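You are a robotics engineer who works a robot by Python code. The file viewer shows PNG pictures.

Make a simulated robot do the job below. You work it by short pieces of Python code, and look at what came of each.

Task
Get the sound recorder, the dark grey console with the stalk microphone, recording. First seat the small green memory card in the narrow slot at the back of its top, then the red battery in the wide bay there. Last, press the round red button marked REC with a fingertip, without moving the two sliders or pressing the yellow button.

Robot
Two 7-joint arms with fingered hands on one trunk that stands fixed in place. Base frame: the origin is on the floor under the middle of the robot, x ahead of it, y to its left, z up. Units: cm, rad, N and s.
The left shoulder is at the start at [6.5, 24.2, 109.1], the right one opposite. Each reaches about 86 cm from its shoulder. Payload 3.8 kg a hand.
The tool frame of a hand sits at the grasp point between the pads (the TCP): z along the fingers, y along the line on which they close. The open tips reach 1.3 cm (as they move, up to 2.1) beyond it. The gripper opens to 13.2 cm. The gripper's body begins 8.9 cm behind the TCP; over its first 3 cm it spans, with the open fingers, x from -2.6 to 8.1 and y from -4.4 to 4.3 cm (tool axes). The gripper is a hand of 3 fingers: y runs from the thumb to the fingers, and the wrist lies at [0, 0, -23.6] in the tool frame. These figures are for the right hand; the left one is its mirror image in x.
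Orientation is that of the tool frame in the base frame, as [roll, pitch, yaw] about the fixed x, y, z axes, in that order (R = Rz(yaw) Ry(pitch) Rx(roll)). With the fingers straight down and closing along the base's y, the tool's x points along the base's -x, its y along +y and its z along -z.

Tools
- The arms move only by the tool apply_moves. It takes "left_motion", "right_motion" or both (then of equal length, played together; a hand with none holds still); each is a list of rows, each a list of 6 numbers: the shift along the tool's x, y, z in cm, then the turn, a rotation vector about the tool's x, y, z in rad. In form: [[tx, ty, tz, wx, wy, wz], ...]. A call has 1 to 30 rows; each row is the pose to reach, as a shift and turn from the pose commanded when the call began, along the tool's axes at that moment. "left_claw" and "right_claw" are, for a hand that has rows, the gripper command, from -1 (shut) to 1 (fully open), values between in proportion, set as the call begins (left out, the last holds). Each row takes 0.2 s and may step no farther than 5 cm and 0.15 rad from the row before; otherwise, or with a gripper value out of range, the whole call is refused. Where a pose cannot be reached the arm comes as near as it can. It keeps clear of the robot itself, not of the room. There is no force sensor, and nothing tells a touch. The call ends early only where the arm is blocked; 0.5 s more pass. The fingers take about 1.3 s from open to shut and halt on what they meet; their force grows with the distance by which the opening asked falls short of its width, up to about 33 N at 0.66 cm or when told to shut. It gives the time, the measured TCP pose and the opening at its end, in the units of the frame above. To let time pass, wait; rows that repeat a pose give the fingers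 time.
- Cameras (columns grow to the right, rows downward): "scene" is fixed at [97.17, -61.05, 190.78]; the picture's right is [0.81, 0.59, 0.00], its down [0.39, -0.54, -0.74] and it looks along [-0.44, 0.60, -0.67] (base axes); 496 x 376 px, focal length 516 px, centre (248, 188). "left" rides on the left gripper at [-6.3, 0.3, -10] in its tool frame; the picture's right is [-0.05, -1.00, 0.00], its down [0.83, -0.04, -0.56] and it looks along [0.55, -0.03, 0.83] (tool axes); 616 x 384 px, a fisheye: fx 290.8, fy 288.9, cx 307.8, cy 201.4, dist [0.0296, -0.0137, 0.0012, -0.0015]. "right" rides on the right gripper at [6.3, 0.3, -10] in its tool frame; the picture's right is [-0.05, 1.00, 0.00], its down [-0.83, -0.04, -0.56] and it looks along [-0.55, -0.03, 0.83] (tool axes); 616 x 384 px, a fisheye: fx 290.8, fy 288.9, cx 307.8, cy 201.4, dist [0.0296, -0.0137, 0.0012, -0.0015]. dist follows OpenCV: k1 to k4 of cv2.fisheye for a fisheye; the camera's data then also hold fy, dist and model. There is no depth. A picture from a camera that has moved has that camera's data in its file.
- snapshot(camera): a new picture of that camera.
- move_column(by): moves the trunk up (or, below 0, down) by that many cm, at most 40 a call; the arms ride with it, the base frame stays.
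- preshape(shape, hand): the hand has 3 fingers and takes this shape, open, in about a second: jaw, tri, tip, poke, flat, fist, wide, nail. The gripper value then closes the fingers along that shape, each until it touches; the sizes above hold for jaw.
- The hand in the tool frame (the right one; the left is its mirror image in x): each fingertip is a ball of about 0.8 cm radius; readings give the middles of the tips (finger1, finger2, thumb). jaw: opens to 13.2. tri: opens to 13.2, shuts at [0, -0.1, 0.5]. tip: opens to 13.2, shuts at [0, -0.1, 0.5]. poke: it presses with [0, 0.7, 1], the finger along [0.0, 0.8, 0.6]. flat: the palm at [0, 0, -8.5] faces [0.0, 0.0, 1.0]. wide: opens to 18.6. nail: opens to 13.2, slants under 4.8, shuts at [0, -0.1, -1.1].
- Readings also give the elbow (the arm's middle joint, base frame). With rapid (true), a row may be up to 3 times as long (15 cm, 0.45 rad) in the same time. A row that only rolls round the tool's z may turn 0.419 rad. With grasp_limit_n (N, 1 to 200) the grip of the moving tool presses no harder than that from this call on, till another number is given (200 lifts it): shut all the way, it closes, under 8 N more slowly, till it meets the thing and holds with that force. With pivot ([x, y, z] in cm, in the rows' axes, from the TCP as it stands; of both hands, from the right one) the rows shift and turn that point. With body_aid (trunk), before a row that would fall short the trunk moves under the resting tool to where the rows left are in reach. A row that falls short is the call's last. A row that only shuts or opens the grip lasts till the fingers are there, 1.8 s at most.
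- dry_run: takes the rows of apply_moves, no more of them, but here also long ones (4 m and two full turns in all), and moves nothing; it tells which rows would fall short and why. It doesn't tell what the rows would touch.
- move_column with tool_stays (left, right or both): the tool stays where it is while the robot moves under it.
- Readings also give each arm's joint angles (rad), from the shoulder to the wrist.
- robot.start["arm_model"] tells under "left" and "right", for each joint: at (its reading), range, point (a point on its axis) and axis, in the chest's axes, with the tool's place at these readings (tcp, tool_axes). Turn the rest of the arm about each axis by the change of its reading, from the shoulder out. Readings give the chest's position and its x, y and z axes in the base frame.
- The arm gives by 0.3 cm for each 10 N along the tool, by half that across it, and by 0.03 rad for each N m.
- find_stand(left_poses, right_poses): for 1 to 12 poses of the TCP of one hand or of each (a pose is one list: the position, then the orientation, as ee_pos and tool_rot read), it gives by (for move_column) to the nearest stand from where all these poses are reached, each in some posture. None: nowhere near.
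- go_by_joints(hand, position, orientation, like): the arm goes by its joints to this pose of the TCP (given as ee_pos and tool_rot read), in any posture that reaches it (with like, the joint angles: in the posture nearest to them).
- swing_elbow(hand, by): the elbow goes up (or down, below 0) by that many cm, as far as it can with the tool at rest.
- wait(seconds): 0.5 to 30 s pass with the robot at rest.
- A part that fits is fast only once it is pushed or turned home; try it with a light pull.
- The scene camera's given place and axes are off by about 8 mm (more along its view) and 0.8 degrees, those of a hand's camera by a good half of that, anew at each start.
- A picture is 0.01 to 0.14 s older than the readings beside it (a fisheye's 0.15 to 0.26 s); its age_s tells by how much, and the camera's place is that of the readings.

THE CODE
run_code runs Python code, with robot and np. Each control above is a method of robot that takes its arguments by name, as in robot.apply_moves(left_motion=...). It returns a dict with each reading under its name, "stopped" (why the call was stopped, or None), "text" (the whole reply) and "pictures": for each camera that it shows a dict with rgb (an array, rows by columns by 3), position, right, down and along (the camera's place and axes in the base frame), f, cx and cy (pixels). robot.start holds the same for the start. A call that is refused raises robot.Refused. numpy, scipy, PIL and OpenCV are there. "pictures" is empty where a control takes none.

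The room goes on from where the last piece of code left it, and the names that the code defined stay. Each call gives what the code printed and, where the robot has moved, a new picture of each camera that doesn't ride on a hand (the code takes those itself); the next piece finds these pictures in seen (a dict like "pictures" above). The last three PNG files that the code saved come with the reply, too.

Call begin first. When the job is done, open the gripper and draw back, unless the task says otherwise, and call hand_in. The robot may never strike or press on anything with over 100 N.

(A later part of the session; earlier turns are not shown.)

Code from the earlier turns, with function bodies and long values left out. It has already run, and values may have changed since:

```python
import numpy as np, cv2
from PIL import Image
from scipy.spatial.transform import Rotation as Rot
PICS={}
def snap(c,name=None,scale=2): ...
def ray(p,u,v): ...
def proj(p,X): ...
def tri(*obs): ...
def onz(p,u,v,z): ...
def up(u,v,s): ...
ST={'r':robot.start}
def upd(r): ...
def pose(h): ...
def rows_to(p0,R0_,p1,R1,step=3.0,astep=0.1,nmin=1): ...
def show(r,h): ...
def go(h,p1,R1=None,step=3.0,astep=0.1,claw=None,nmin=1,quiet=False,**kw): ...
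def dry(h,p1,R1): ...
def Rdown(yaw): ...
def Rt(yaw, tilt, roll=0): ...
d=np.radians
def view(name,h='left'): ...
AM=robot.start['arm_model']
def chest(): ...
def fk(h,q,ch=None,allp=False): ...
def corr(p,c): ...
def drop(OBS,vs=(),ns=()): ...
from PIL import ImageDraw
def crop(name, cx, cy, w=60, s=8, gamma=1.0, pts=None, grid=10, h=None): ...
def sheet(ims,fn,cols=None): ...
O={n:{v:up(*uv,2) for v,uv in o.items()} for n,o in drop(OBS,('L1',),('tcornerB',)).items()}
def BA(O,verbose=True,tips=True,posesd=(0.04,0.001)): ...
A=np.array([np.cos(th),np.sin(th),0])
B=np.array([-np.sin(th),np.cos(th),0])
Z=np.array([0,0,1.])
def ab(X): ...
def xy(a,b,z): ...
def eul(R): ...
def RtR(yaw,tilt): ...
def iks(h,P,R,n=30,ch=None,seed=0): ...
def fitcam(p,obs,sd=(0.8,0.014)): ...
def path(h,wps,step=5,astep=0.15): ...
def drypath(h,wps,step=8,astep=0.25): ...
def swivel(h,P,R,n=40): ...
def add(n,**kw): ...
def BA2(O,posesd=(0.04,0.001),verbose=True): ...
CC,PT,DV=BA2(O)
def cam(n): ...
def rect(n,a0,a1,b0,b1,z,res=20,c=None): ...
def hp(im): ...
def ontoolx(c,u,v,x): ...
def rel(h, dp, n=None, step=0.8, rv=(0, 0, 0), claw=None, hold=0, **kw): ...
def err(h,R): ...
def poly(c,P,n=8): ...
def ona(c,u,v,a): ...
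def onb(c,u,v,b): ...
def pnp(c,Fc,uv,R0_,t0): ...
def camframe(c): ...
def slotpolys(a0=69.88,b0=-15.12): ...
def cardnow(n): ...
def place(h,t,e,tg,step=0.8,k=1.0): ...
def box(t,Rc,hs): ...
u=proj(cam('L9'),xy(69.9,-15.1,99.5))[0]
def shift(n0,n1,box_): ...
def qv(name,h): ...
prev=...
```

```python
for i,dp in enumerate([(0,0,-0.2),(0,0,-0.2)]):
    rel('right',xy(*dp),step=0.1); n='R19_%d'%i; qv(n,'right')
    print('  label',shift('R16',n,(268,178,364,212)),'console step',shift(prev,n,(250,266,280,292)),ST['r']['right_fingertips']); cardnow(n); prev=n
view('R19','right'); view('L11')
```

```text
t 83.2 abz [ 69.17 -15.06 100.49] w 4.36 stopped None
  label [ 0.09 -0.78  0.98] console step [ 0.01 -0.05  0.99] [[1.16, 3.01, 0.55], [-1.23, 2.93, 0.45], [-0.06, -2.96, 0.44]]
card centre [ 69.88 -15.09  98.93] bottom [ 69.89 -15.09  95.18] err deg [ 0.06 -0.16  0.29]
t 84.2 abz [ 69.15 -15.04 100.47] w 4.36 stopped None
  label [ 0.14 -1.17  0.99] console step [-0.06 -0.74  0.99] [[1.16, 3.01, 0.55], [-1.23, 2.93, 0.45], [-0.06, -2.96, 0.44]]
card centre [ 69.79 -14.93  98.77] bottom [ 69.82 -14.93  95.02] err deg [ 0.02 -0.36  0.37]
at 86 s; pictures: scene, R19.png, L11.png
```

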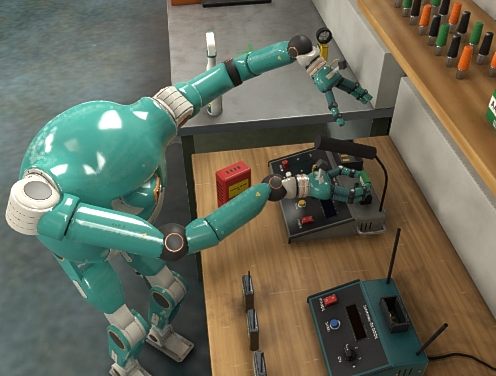

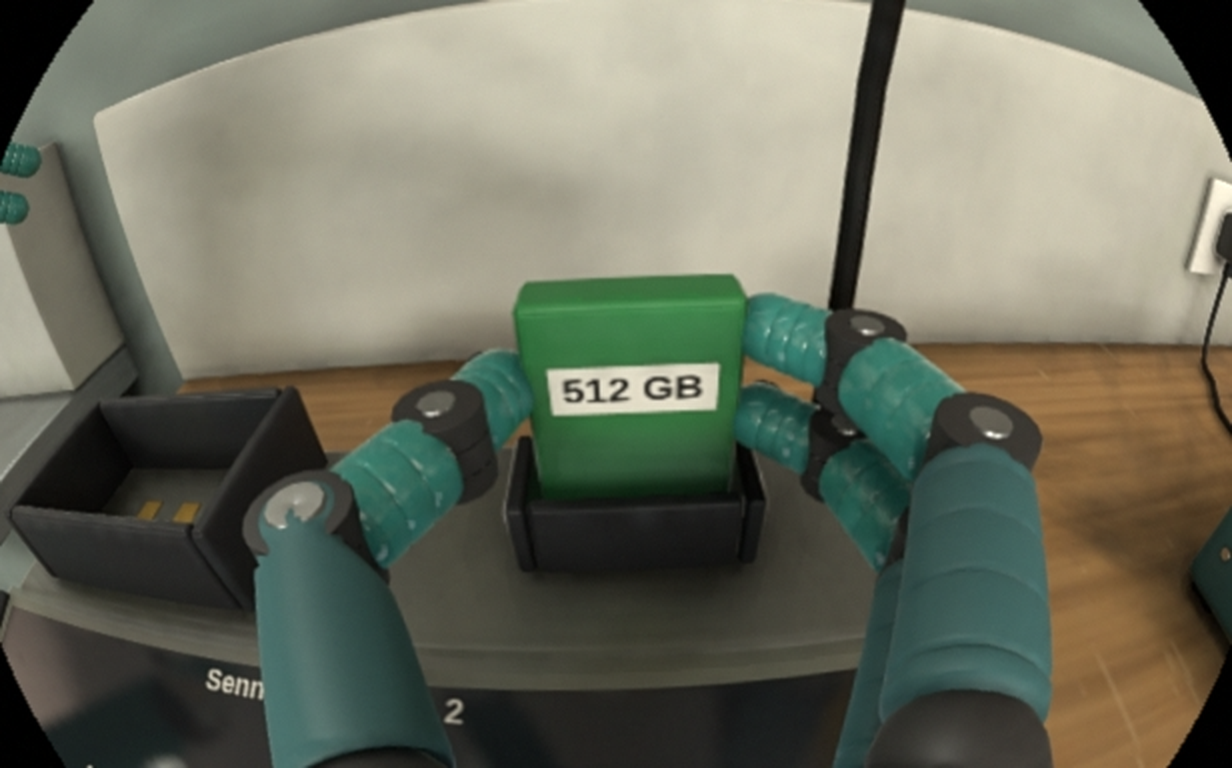

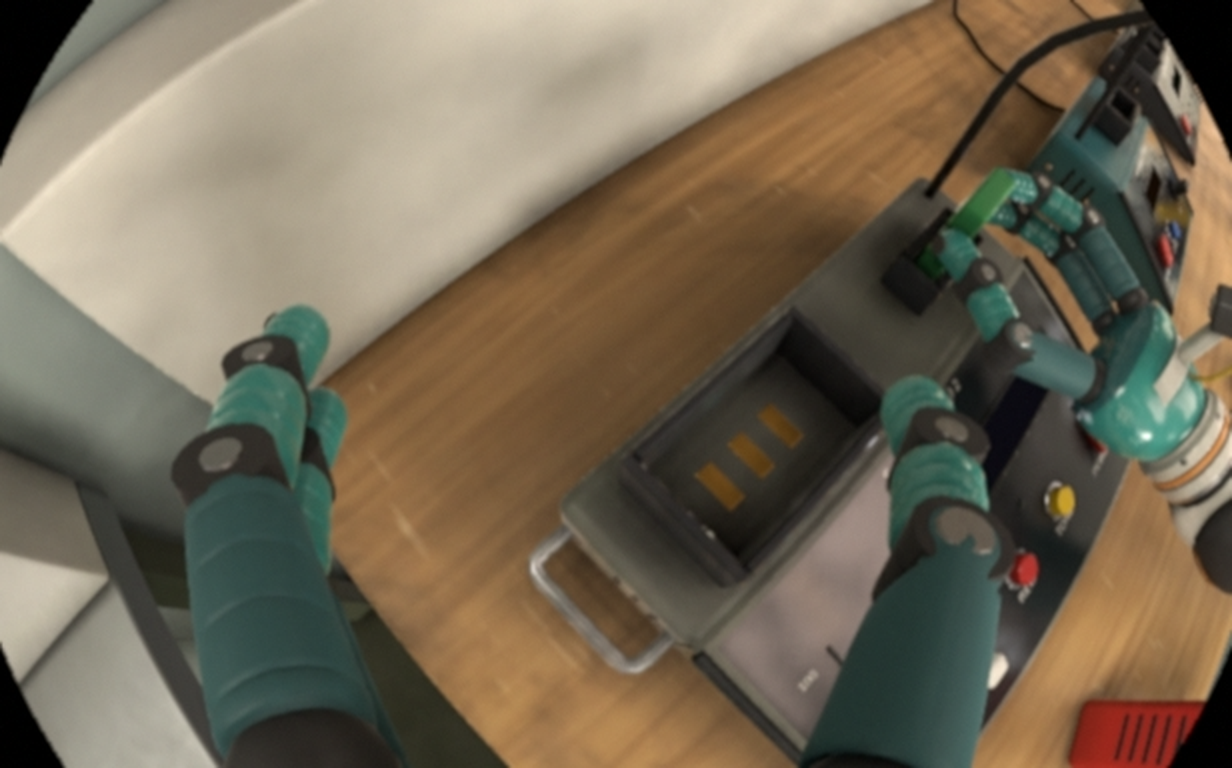

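```python
print('slot floor contact',ab(onb(cam('L3'),437,180.5,-15.12)))
rel('right',xy(0,0,0.4),step=0.15); qv('R20','right'); print(shift('R16','R20',(268,178,364,212)),shift(prev,'R20',(250,266,280,292)))
rel('right',[0,0,0],claw=-0.02,hold=5)
rel('right',xy(-4,0,1.0),step=0.8)
view('R21','right'); view('L12')
```

```text
slot floor contact [ 69.87 -15.12  95.02]
t 86.4 abz [ 69.16 -15.04 100.49] w 4.36 stopped None
[ 0.15 -0.54  0.96] [ 0.32 -0.3   0.99]
t 89.1 abz [ 69.23 -14.99 100.39] w 6.41 stopped None
t 91.0 abz [ 65.22 -15.15 101.3 ] w 6.41 stopped None
at 92 s; pictures: scene, R21.png, L12.png
```

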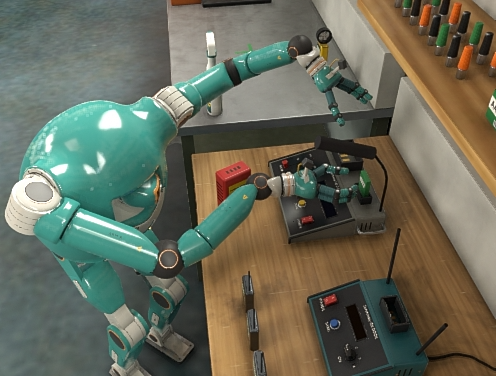

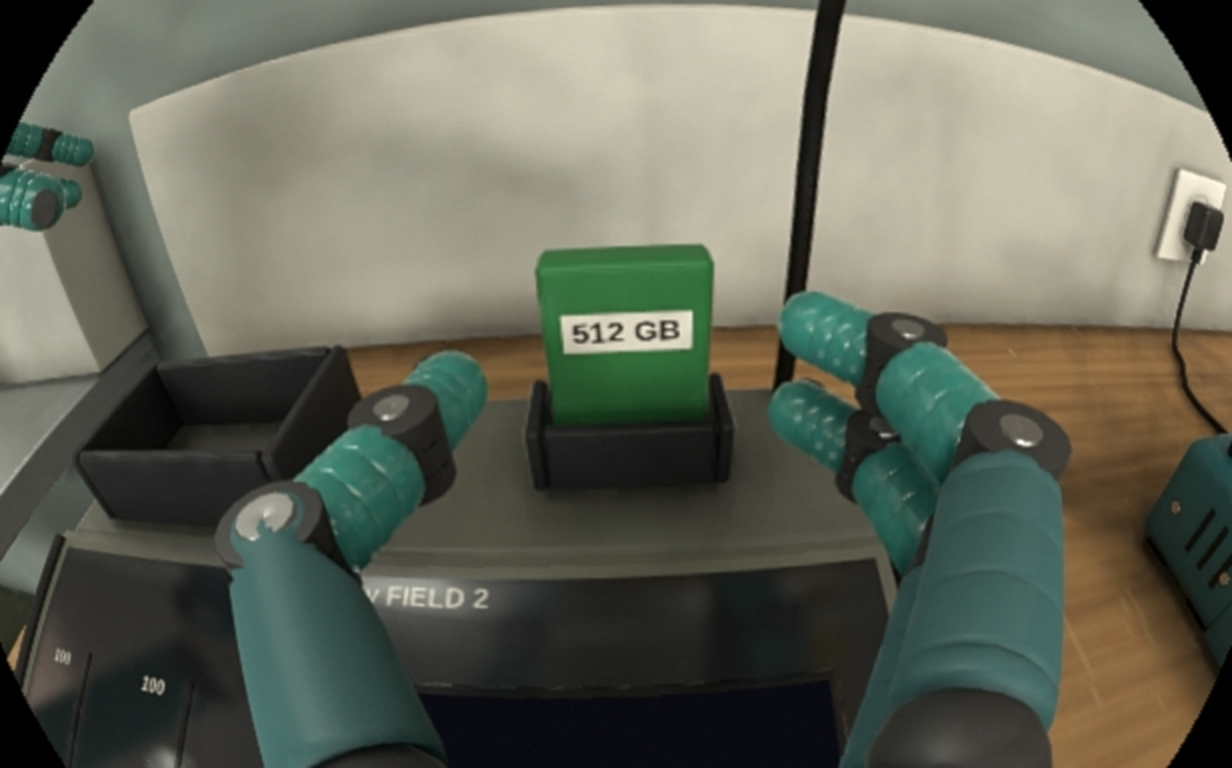

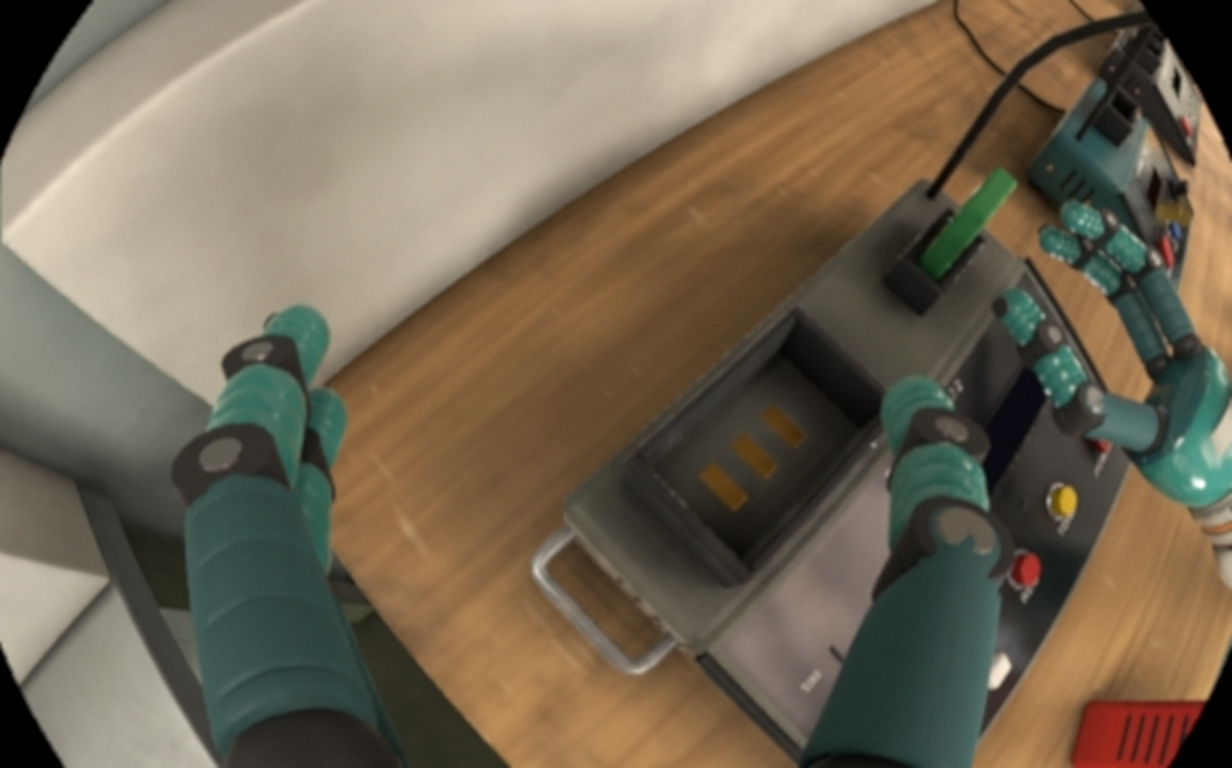

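```python
go('right',xy(60,-18,105),RtR(d(45),d(80)),step=2)
go('right',xy(50,-21,106),RtR(d(45),d(50)))
go('right',xy(38,-33,112),RtR(d(60),d(25)))
BAT=np.array([29.97,20.6,0]); BY=d(70.8)
def margin(h,q):
    rg=np.array(AM[h]['range']); return np.minimum(q-rg[:,0],rg[:,1]-q).min()
def best(h,P,R,n=10):
    qs=iks(h,P,R,n); qs.sort(key=lambda q:-margin(h,q))
    return [(np.round(q,2).tolist(),round(margin(h,q),2),np.round(fk(h,q,allp=True)[2][3],0).tolist()) for q in qs[:2]]
bay=xy(69.87,0.9,0)
for nm,yp,yi in [('width,away',-19.2,45),('width,front',160.8,45),('thick,front',70.8,-45),('thick,away',-109.2,-45)]:
    for tl in [0,20]:
        print(nm,tl)
        print('  pick',best('left',BAT+98.5*Z,Rt(d(yp),d(tl)),8))
        print('  ins ',best('left',bay+110*Z,Rt(d(yi),d(tl)),6))
```

```text
t 93.1 right pos [55.15, 29.69, 104.9] rot [-3.127, -1.395, 0.773] w 6.41 stopped None J [1.599, 0.093, -0.876, 1.571, 0.084, -0.983, 2.457] elbow [36.23, -14.6, 97.62]
t 94.8 right pos [50.14, 20.34, 106.15] rot [3.138, -0.878, 0.791] w 6.41 stopped None J [1.77, 0.232, -0.714, 1.765, 0.714, -1.59, 2.313] elbow [39.03, -16.93, 104.72]
t 96.6 right pos [50.11, 3.75, 112.07] rot [-3.137, -0.437, 1.046] w 6.4 stopped None J [2.005, 0.675, -0.7, 1.609, 1.559, -1.768, 1.909] elbow [39.71, -28.53, 116.29]
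width,away 0
  pick [([1.71, 1.45, -0.74, 2.51, -1.11, 1.73, -0.37], np.float64(0.0), [26.0, 50.0, 116.0]), ([1.45, 1.19, -0.37, 2.49, -1.13, 2.01, -0.23], np.float64(0.0), [30.0, 47.0, 108.0])]
  ins  [([2.69, 1.62, -2.08, 1.26, -1.19, 1.79, -0.69], np.float64(0.22), [20.0, 50.0, 126.0]), ([2.12, 1.64, -1.3, 1.27, -1.37, 1.96, -0.64], np.float64(0.04), [21.0, 51.0, 122.0])]
width,away 20
  pick []
  ins  [([1.49, 1.72, -0.52, 1.66, -1.65, 1.91, -0.46], np.float64(0.1), [18.0, 53.0, 118.0])]
width,front 0
  pick [([-0.22, 2.28, 1.04, 2.39, -0.98, 1.31, 2.48], np.float64(0.12), [18.0, 47.0, 128.0]), ([1.8, 1.48, -0.84, 2.51, -1.11, 1.68, 2.75], np.float64(0.0), [26.0, 50.0, 118.0])]
  ins  [([2.69, 1.62, -2.08, 1.26, -1.19, 1.79, -0.69], np.float64(0.22), [20.0, 50.0, 126.0]), ([2.12, 1.64, -1.3, 1.27, -1.37, 1.96, -0.64], np.float64(0.04), [21.0, 51.0, 122.0])]
width,front 20
  pick [([2.9, 1.25, -2.32, 2.26, -0.77, 1.32, 2.28], np.float64(0.07), [24.0, 41.0, 134.0]), ([-0.2, 2.56, 0.82, 2.14, -0.68, 1.39, 2.21], np.float64(0.01), [22.0, 41.0, 132.0])]
  ins  [([1.49, 1.72, -0.52, 1.66, -1.65, 1.91, -0.46], np.float64(0.1), [18.0, 53.0, 118.0])]
thick,front 0
  pick [([1.79, 1.48, -0.83, 2.51, -1.11, 1.68, 1.18], np.float64(0.0), [26.0, 50.0, 118.0])]
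  ins  [([2.04, 1.64, -1.18, 1.27, -1.4, 1.99, -2.2], np.float64(0.02), [22.0, 51.0, 121.0])]
thick,front 20
  pick [([-0.71, 2.51, 1.61, 2.41, -1.19, 1.69, 1.29], np.float64(0.06), [26.0, 42.0, 126.0])]
  ins  [([2.79, 0.68, 2.1, 1.35, -2.18, -1.53, -0.42], np.float64(0.18), [30.0, 29.0, 135.0])]
thick,away 0
  pick [([1.65, 1.41, -0.66, 2.51, -1.12, 1.77, -1.91], np.float64(0.01), [27.0, 49.0, 115.0])]
  ins  [([2.04, 1.64, -1.18, 1.27, -1.4, 1.99, -2.2], np.float64(0.02), [22.0, 51.0, 121.0])]
thick,away 20
  pick [([1.06, 1.39, -0.08, 2.4, -1.04, 1.72, -2.15], np.float64(0.11), [22.0, 53.0, 107.0]), ([2.78, -0.33, 2.14, 2.44, -2.02, -1.72, -1.75], np.float64(0.07), [25.0, -0.0, 125.0])]
  ins  [([2.79, 0.68, 2.1, 1.35, -2.18, -1.53, -0.42], np.float64(0.18), [30.0, 29.0, 135.0])]
at 97 s; pictures: scene
```

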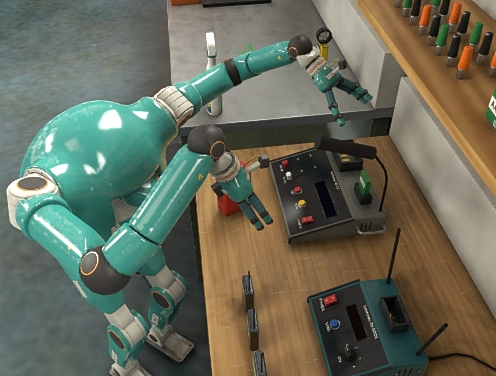

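```python
go('right',xy(28,-48,115),RtR(d(85),d(25)))
for tl in [0,10,20]:
    Wb=[([38,44,116],Rt(d(20),d(25))),([34,30,112],Rt(d(90),d(tl))),(BAT+107*Z,Rt(d(160.8),d(tl))),(BAT+98.5*Z,Rt(d(160.8),d(tl))),(BAT+110.5*Z,Rt(d(160.8),d(tl))),([38,34,111],Rt(d(100),d(tl))),(bay+110.5*Z,Rt(d(45),d(tl))),(bay+105.3*Z,Rt(d(45),d(tl)))]
    print(tl); drypath('left',Wb,8,0.25)
```

```text
t 98.6 right pos [53.67, -14.15, 114.95] rot [-3.14, -0.433, 1.479] w 6.4 stopped None J [1.974, 1.075, -0.763, 1.398, 1.93, -1.82, 1.049] elbow [34.21, -40.37, 118.93]
0
28 every row is in reach
left fingertips at the last pose, as now bent (base frame): [[44.5, 56.1, 105.0], [42.8, 54.4, 105.0], [54.1, 44.7, 105.1]]
10
27 every row is in reach
left fingertips at the last pose, as now bent (base frame): [[44.5, 56.1, 105.2], [42.8, 54.5, 104.8], [54.2, 44.7, 105.1]]
20
27 every row is in reach
left fingertips at the last pose, as now bent (base frame): [[44.5, 56.1, 105.4], [42.9, 54.6, 104.6], [54.2, 44.8, 105.1]]
at 99 s; pictures: scene
```

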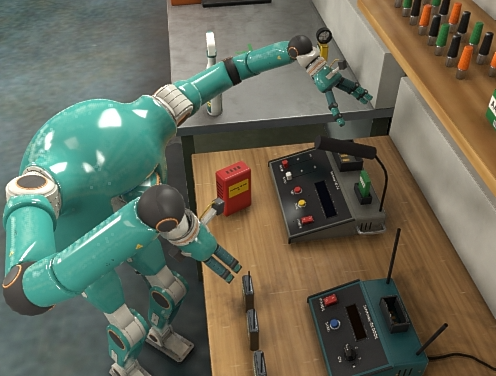

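```python
TL=d(10)
go('left',[38,44,116],Rt(d(20),d(25)))
go('left',[34,30,112],Rt(d(90),TL)); view('L13')
Rb=Rt(d(160.8),TL)
go('left',BAT+107*Z,Rb); view('L14')
```

```text
t 100.6 left pos [38.01, 43.97, 116.19] rot [-3.14, 0.438, -2.791] w 13.17 stopped None J [-0.206, 1.822, 1.408, 1.941, -1.386, 1.925, -0.663] elbow [9.67, 54.95, 119.3]
t 103.6 left pos [34.08, 29.9, 112.15] rot [3.138, 0.173, -1.571] w 13.17 stopped None J [-0.298, 2.204, 1.347, 1.983, -0.97, 1.925, 0.976] elbow [16.53, 48.7, 127.49]
t 107.1 left pos [29.89, 20.7, 106.93] rot [-3.138, 0.172, -0.337] w 13.17 stopped None J [-0.25, 2.361, 1.197, 2.112, -0.733, 1.628, 2.363] elbow [19.17, 45.18, 130.1]
at 108 s; pictures: scene, L13.png, L14.png
```

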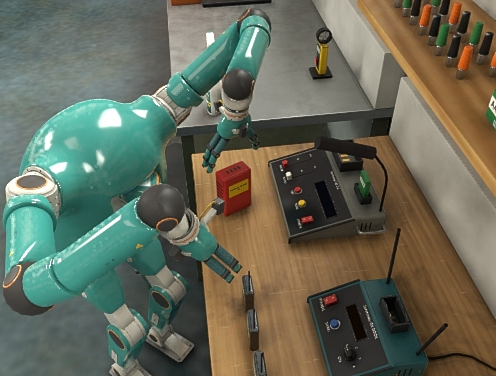

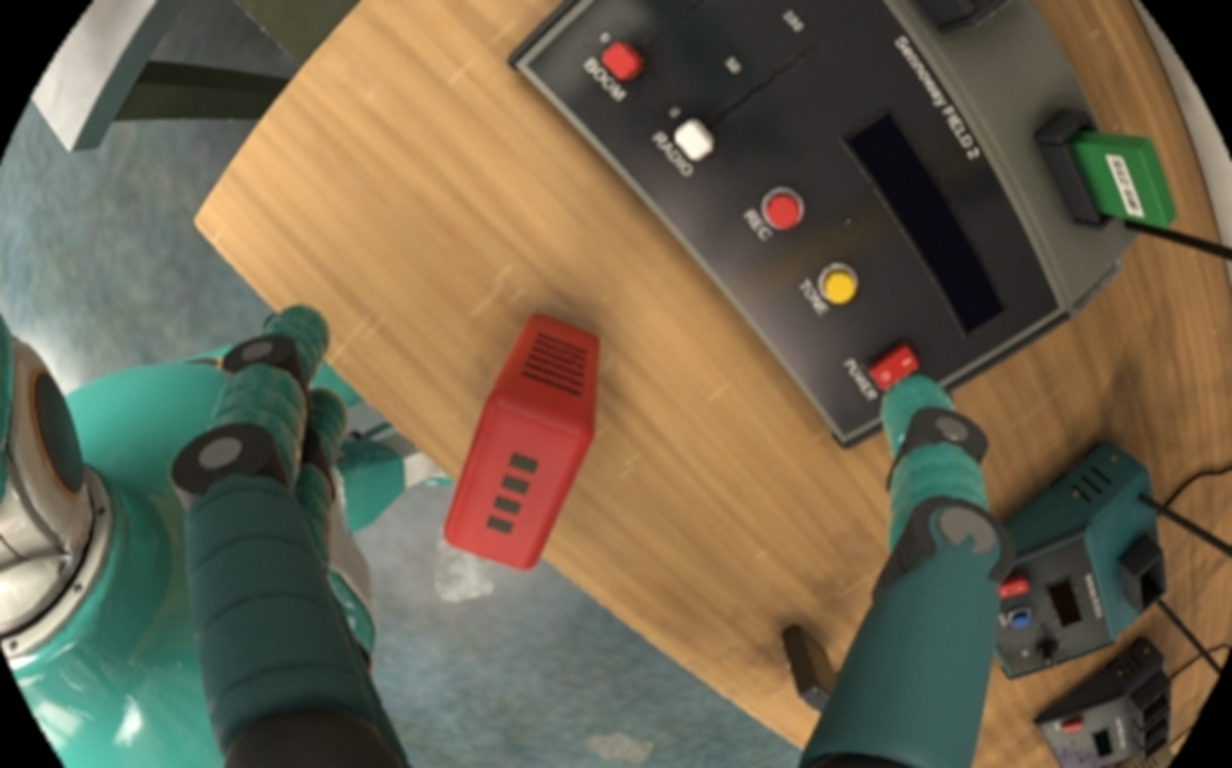

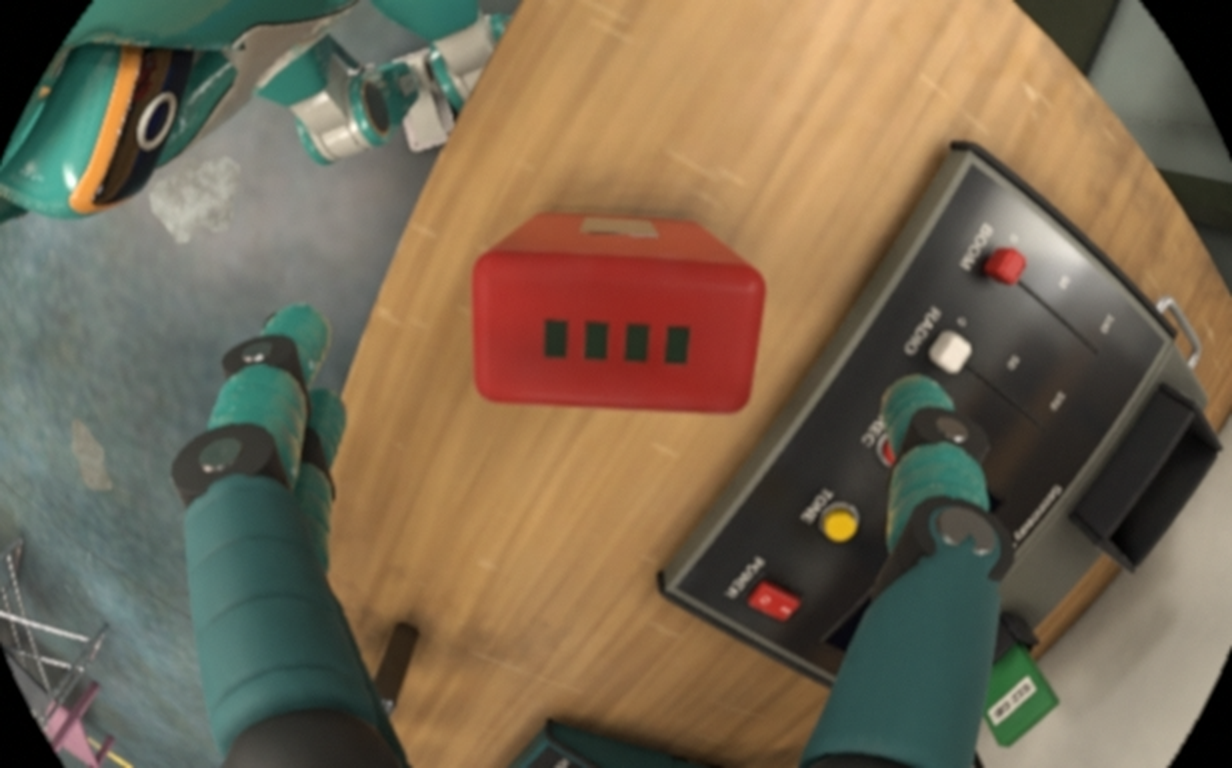

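```python
def blobs(n,box_,thr):
    x0,y0,x1,y1=box_; im=PICS[n]['rgb'][y0:y1,x0:x1].astype(float)
    m=(im[...,0]<thr).astype(np.uint8); k,l,st,ce=cv2.connectedComponentsWithStats(m)
    out=[ce[i]+[x0,y0] for i in range(1,k) if st[i,4]>20]; return np.array(sorted(out,key=lambda p:p[0]))
bl=blobs('L14',(262,150,355,190),95); print(bl)
c14=cam('L14'); Q=np.array([onz(c14,*q,102.03) for q in bl]); print(Q,Q.mean(0),np.degrees(np.arctan2(*(Q[-1]-Q[0])[1::-1])))
print([PT['bat%d'%i] for i in (4,3,2,1)])
U=np.array([np.cos(BY),np.sin(BY),0]);V=np.array([np.sin(BY),-np.cos(BY),0])
def rect2(n,cen,U,V,hu,hv,res=60):
    uu=np.arange(-hu,hu,1/res);vv=np.arange(-hv,hv,1/res)
    Vv,Uu=np.meshgrid(vv,uu,indexing='ij')
    X=cen+Uu.reshape(-1,1)*U+Vv.reshape(-1,1)*V
    uv=proj(cam(n),X).reshape(len(vv),len(uu),2).astype(np.float32)
    im=Image.fromarray(cv2.remap(PICS[n]['rgb'],uv[...,0],uv[...,1],cv2.INTER_CUBIC));dr=ImageDraw.Draw(im)
    for a_ in range(-int(hu),int(hu)+1):
        for b_ in range(-int(hv),int(hv)+1):
            x=(a_+hu)*res;y=(b_+hv)*res;dr.ellipse([x-2,y-2,x+2,y+2],fill=(0,255,255))
    return im
sheet([rect2(n,BAT+101.7*Z,U,V,6,4) for n in ['L14','L13','L5','L0']],'a.png',2)
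```

```text
[[277.5  169.11]
 [297.81 170.12]
 [318.   171.06]
 [338.21 172.13]]
[[ 29.64  19.02 102.03]
 [ 30.04  20.16 102.03]
 [ 30.43  21.29 102.03]
 [ 30.83  22.43 102.03]] [ 30.24  20.73 102.03] 70.76441249613609
[array([ 29.38,  18.87, 102.02]), array([ 29.75,  20.  , 101.98]), array([ 30.17,  21.15, 102.04]), array([ 30.58,  22.28, 102.04])]
at 108 s; pictures: a.png
```

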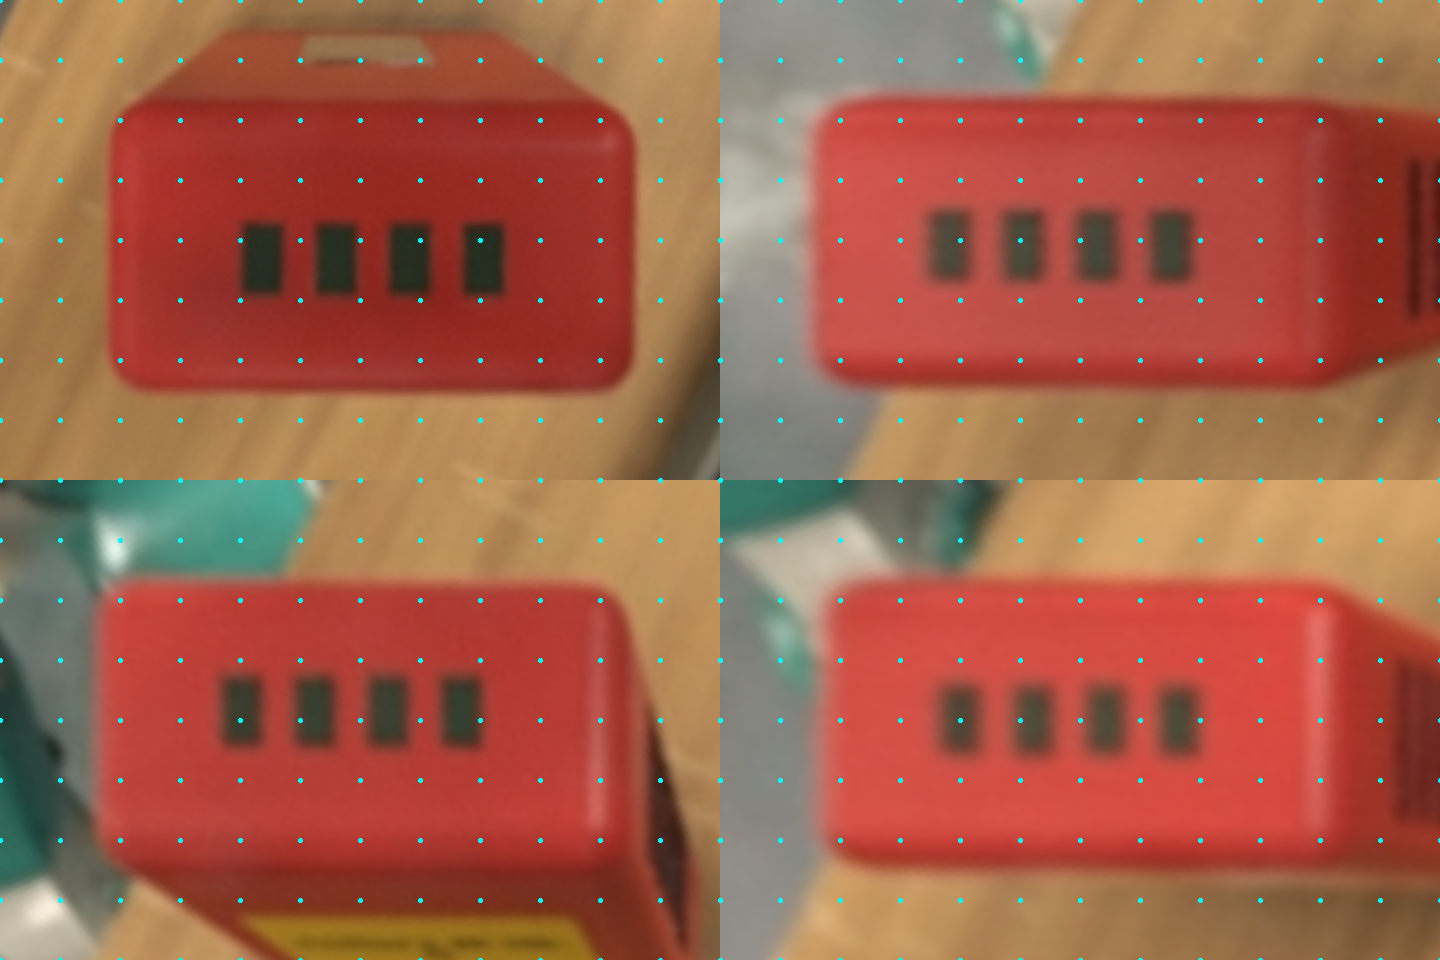

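```python
for i,q in zip((4,3,2,1),bl): add('bat%d'%i,L14=tuple(q))
add('yellow',L13=up(839,287,2),L14=up(841,525,2));add('REC',L13=up(782,211,2));add('led',L13=up(848,222,2))
add('dispBL',L13=up(845,140,2));add('dispTL',L13=up(889,114,2));add('dispBR',L13=up(968,334,2));add('dispTR',L13=up(1003,312,2))
for i,q in zip((1,2,3,4),[(524,463),(516,485),(508,505),(500,525)]): add('bat%d'%i,L13=up(*q,2))
CC,PT,DV=BA2(O,posesd=(0.06,0.0015),verbose=False)
print({k:ab(PT[k]) for k in ['cm','bBL','bBR','bFL','bFR','REC','s_FLb']})
BAT=np.mean([PT['bat%d'%i] for i in (1,2,3,4)],0); print(BAT); BAT[2]=0
zt=Rb[:,2]
tcp=BAT+98.5*Z-0.48*zt
go('left',tcp+4*Z,Rb,step=1.5,claw=0.75)
go('left',tcp,Rb,step=1.0); view('L15')
print(ST['r']['left_fingertips'])
```

```text
L corr [ 0.14 -0.29 -0.82] [ 0.18  0.04 -0.35]
R corr [-0.39  0.03 -0.59] [0.11 0.23 0.24]
rms px 0.3385806319764638 tips [-0.39 -0.58  0.47  0.6  -0.06  0.55  0.31 -0.87 -0.32  1.35 -0.02  0.88
  1.1  -0.51  0.28  1.01 -0.68  0.56]
{'cm': array([69.87,  0.93, 95.08]), 'bBL': array([73.1 ,  6.08, 98.7 ]), 'bBR': array([73.15, -4.36, 98.46]), 'bFL': array([66.62,  6.08, 98.56]), 'bFR': array([66.54, -4.27, 98.51]), 'REC': array([53.84, -7.03, 92.73]), 's_FLb': array([ 68.37, -11.92,  95.42])}
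[ 30.05  20.61 102.14]
t 108.7 left pos [30.13, 20.69, 102.72] rot [-3.14, 0.17, -0.338] w 11.62 stopped None J [-0.297, 2.363, 1.136, 2.185, -0.805, 1.515, 2.365] elbow [19.63, 45.49, 129.41]
t 109.9 left pos [30.2, 20.51, 99.2] rot [3.14, 0.184, -0.331] w 11.4 stopped None J [-0.391, 2.381, 1.122, 2.232, -0.878, 1.424, 2.395] elbow [20.85, 45.08, 128.82]
[[-1.27, 6.61, 0.51], [1.22, 6.61, 0.52], [0.01, -6.73, 0.4]]
at 110 s; pictures: scene, L15.png
```

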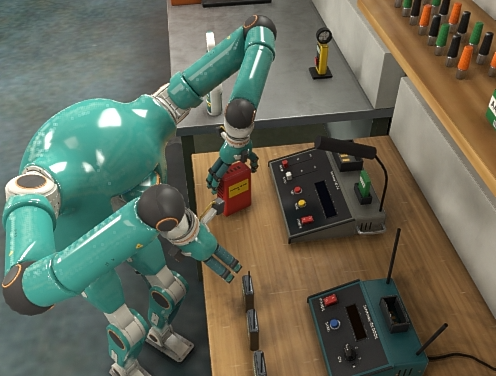

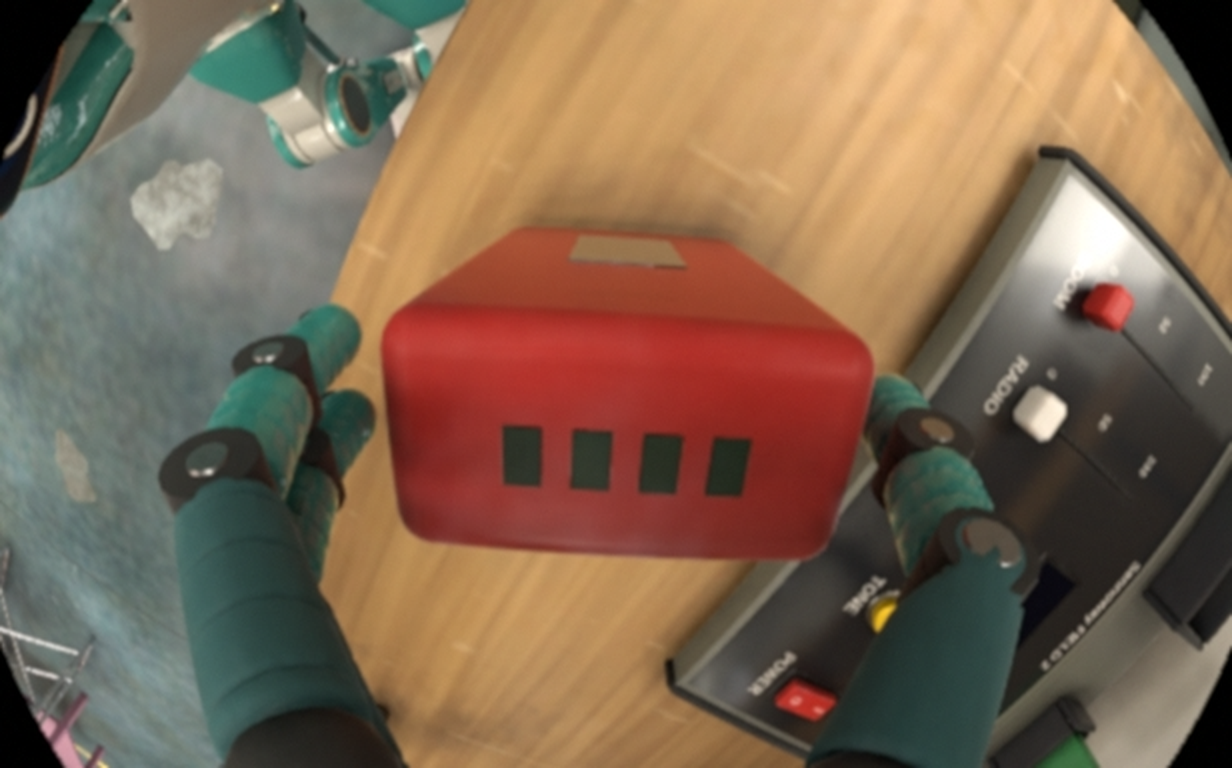

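```python
bl15=blobs('L15',(243,205,385,255),80); c15=cam('L15'); Q=np.array([onz(c15,*q,102.1) for q in bl15]); P_,R_=pose('left')
print(Q,Q.mean(0),np.linalg.norm(Q[-1]-Q[0]),(Q.mean(0)-3.6*Z-P_)@R_,np.degrees(np.arctan2(*(Q[-1]-Q[0])[1::-1])),err('left',Rb))
off=(Q.mean(0)-3.6*Z-P_)@R_
dp=R_@np.array([off[0],off[1]+0.05,0]);dp[2]=-0.15
rel('left',dp,claw=0.46,hold=4); print(ST['r']['left_fingertips'])
view('L16')
```

```text
[[ 29.53  18.97 102.1 ]
 [ 29.93  20.11 102.1 ]
 [ 30.32  21.24 102.1 ]
 [ 30.73  22.36 102.1 ]] [ 30.13  20.67 102.1 ] 3.5969357071314247 [ 0.01 -0.13  0.71] 70.55152079351625 [0.45 0.32 0.25]
t 111.8 abz [35.84 -6.77 99.05] w 9.54 stopped None
[[-1.2, 5.6, 0.48], [1.19, 5.62, 0.54], [-0.07, -5.75, 0.43]]
at 112 s; pictures: scene, L16.png
```

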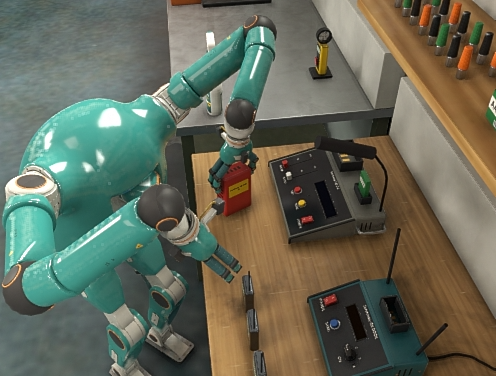

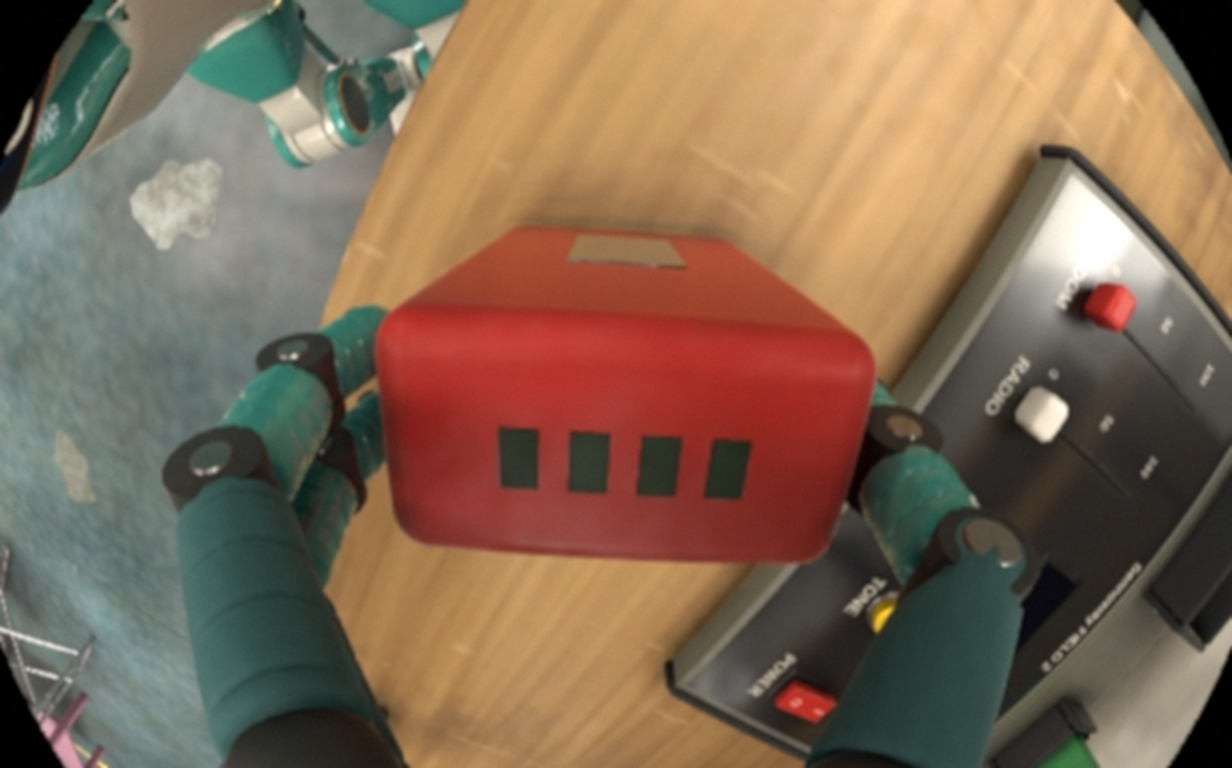

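```python
rel('left',[0,0,0],claw=-1,hold=5,grasp_limit_n=6); print(ST['r']['left_fingertips'])
rel('left',[0,0,0],claw=-1,hold=4,grasp_limit_n=28); print(ST['r']['left_fingertips'])
view('L17')
rel('left',[0,0,2],step=0.4); print(ST['r']['left_fingertips'])
view('L18')
for n in ['L16','L17','L18']: print(blobs(n,(240,205,385,258),80).ravel())
```

```text
t 114.3 abz [35.84 -6.75 99.01] w 8.37 stopped None
[[-1.15, 4.9, 0.54], [1.19, 4.85, 0.52], [0.08, -5.36, 0.4]]
t 115.4 abz [35.87 -6.74 99.  ] w 8.05 stopped None
[[-1.16, 4.71, 0.5], [1.19, 4.85, 0.52], [-0.05, -5.1, 0.3]]
t 117.2 abz [ 35.77  -6.77 100.92] w 8.07 stopped None
[[-1.23, 4.83, 0.47], [1.19, 4.85, 0.52], [-0.05, -5.1, 0.3]]
[258.98 228.6  293.89 230.77 329.07 232.84 363.29 234.4 ]
[257.34 229.22 292.54 231.5  327.71 233.52 362.13 235.21]
[256.97 228.57 291.74 230.65 326.95 232.99 361.34 234.72]
at 118 s; pictures: scene, L17.png, L18.png
```

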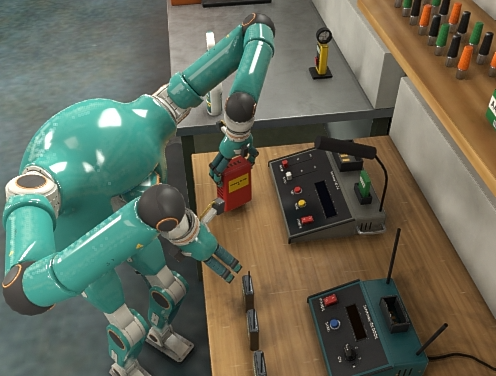

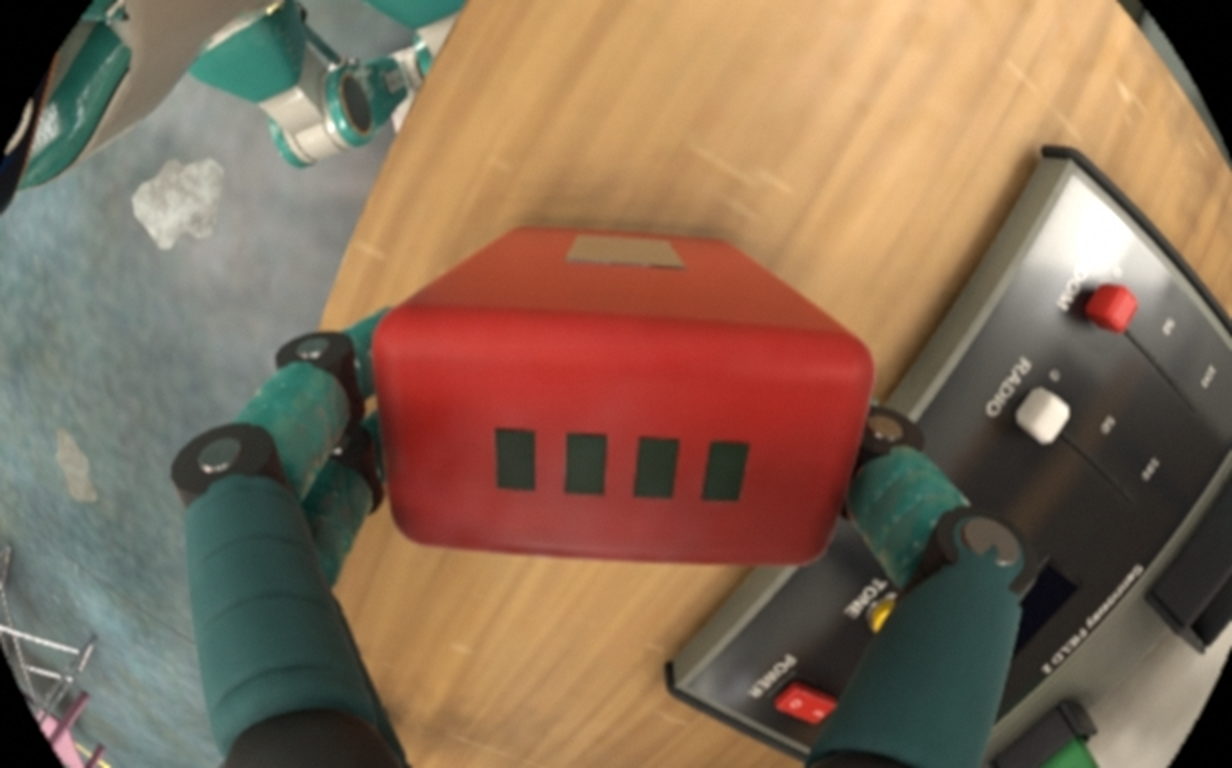

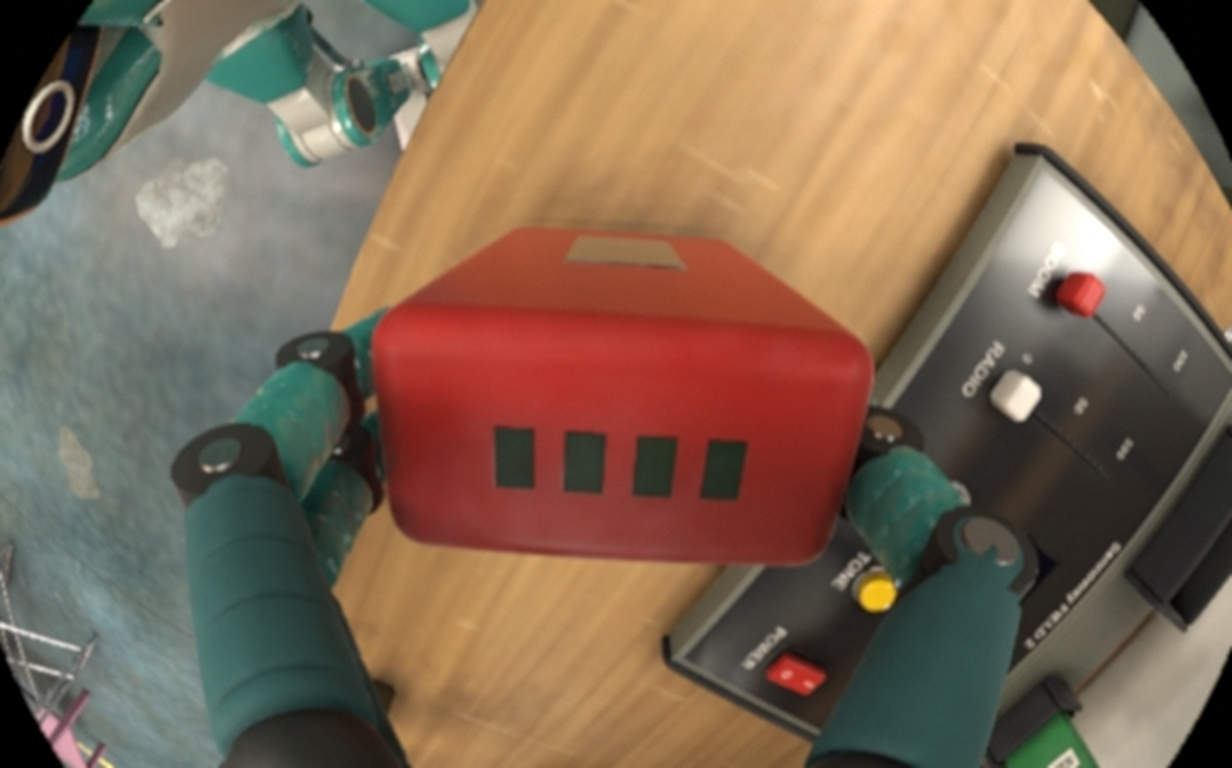

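```python
go('left',[30.5,22,111],Rb,step=1.5)
go('left',[36,35,111.5],Rt(d(100),TL),step=1.5,astep=0.08)
Rbi=Rt(d(45),TL)
go('left',xy(62,1.5,111.5),Rbi,step=1.5,astep=0.08)
view('L19'); print(blobs('L19',(240,205,385,258),70).ravel())
```

```text
t 119.5 left pos [30.61, 22.06, 111.05] rot [-3.139, 0.175, -0.33] w 8.07 stopped None J [-0.18, 2.347, 1.201, 1.997, -0.688, 1.765, 2.313] elbow [17.95, 45.17, 130.41]
t 122.8 left pos [36.07, 35.06, 111.32] rot [3.141, 0.174, -1.401] w 8.01 stopped None J [-0.288, 2.135, 1.25, 1.895, -1.061, 1.957, 0.967] elbow [15.84, 50.13, 126.02]
t 126.3 left pos [42.66, 44.76, 111.76] rot [3.141, 0.178, -2.357] w 8.01 stopped None J [-0.305, 2.032, 1.178, 1.648, -1.295, 1.861, -0.365] elbow [14.04, 52.07, 123.66]
[256.48 227.68 291.39 229.59 328.23 223.97 361.62 230.2 ]
at 127 s; pictures: scene, L19.png
```

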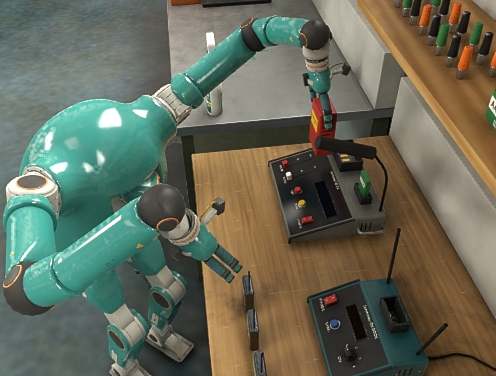

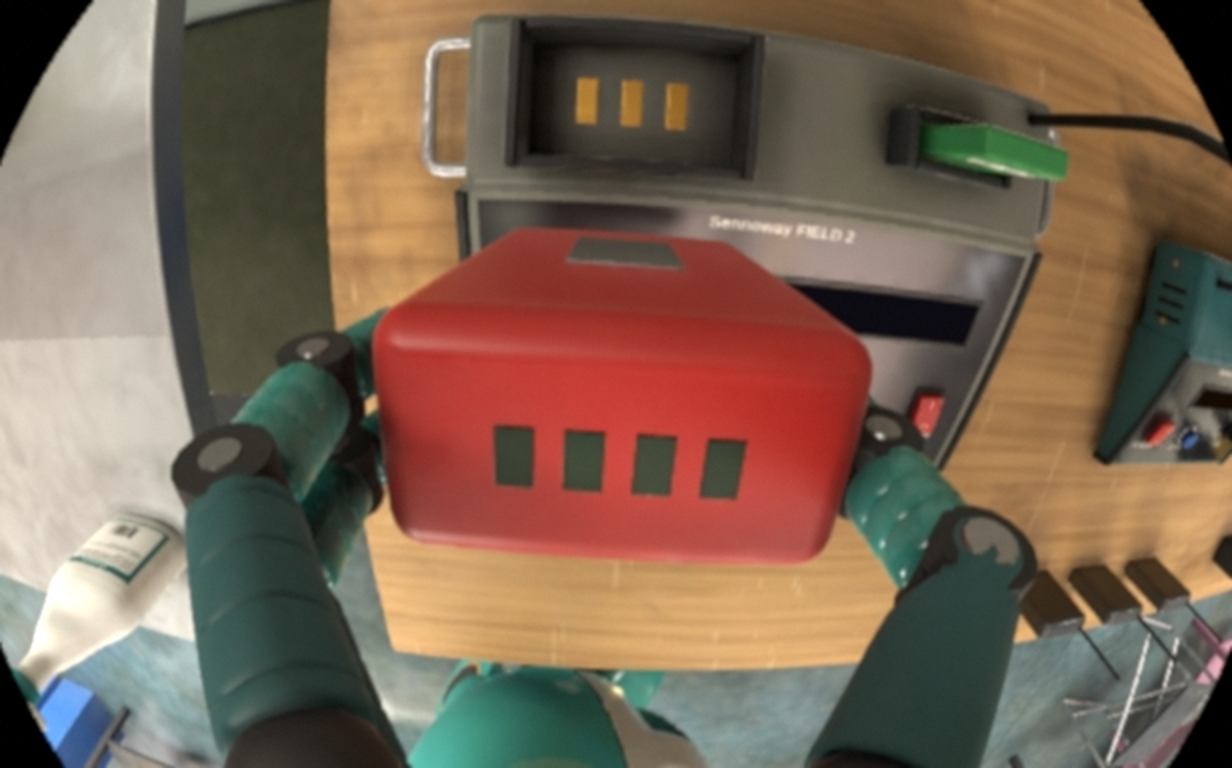

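```python
c17=cam('L17'); Q=np.array([onz(c17,*q,102.1) for q in blobs('L17',(240,205,385,258),80)]); print(Q.mean(0),np.linalg.norm(Q[-1]-Q[0]))
uu=(Q[-1]-Q[0]);uu/=np.linalg.norm(uu)
# battery frame: x along its width (to the hand's thumb side), y = z cross x, origin = middle of the bottom
Rbat=np.stack([uu,np.cross(Z,uu),Z],1); tb=Q.mean(0)-14.05*Z
o,Bm=camframe(c17); bat_in_cam=((tb-o)@Bm,Bm.T@Rbat)
Rbat_goal=np.stack([-B,A,Z],1)
def batnow(n,c=None):
    o,Bm=camframe(c or cam(n)); t=o+Bm@bat_in_cam[0]; Rc=Bm@bat_in_cam[1]
    e=Rot.from_matrix(Rc@Rbat_goal.T).as_rotvec()
    print('battery bottom',ab(t),'err deg',np.degrees(ab(e)))
    return t,Rc,e
t,Rc,e=batnow('L19')
HB=np.array([4.25,2.3,7.0])
def baypolys(a0=69.87,b0=0.9):
    return [[xy(a0+sa*ha,b0+sb*hb,z) for sa,sb in [(1,1),(1,-1),(-1,-1),(-1,1),(1,1)]] for ha,hb,z in [(3.25,5.2,98.5),(2.6,4.55,98.5),(2.6,4.55,95.15)]]
c19=cam('L19')
print([ab(onz(c19,*up(*q,2),95.15)) for q in [(588,101),(632,103),(677,107)]])
sheet([crop('L19',315,85,180,6,.6,h=160),crop('L19',315,85,180,6,.6,h=160,pts=[poly(c19,p) for p in baypolys()+box(t+7*Rc[:,2],Rc,HB)])],'a.png',1)
```

```text
[ 30.07  20.65 102.1 ] 3.568712603376145
battery bottom [ 61.93   1.17 100.88] err deg [-0.38  0.3  -0.56]
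[array([69.95,  2.95, 95.15]), array([69.96,  0.9 , 95.15]), array([69.93, -1.21, 95.15])]
at 127 s; pictures: a.png
```

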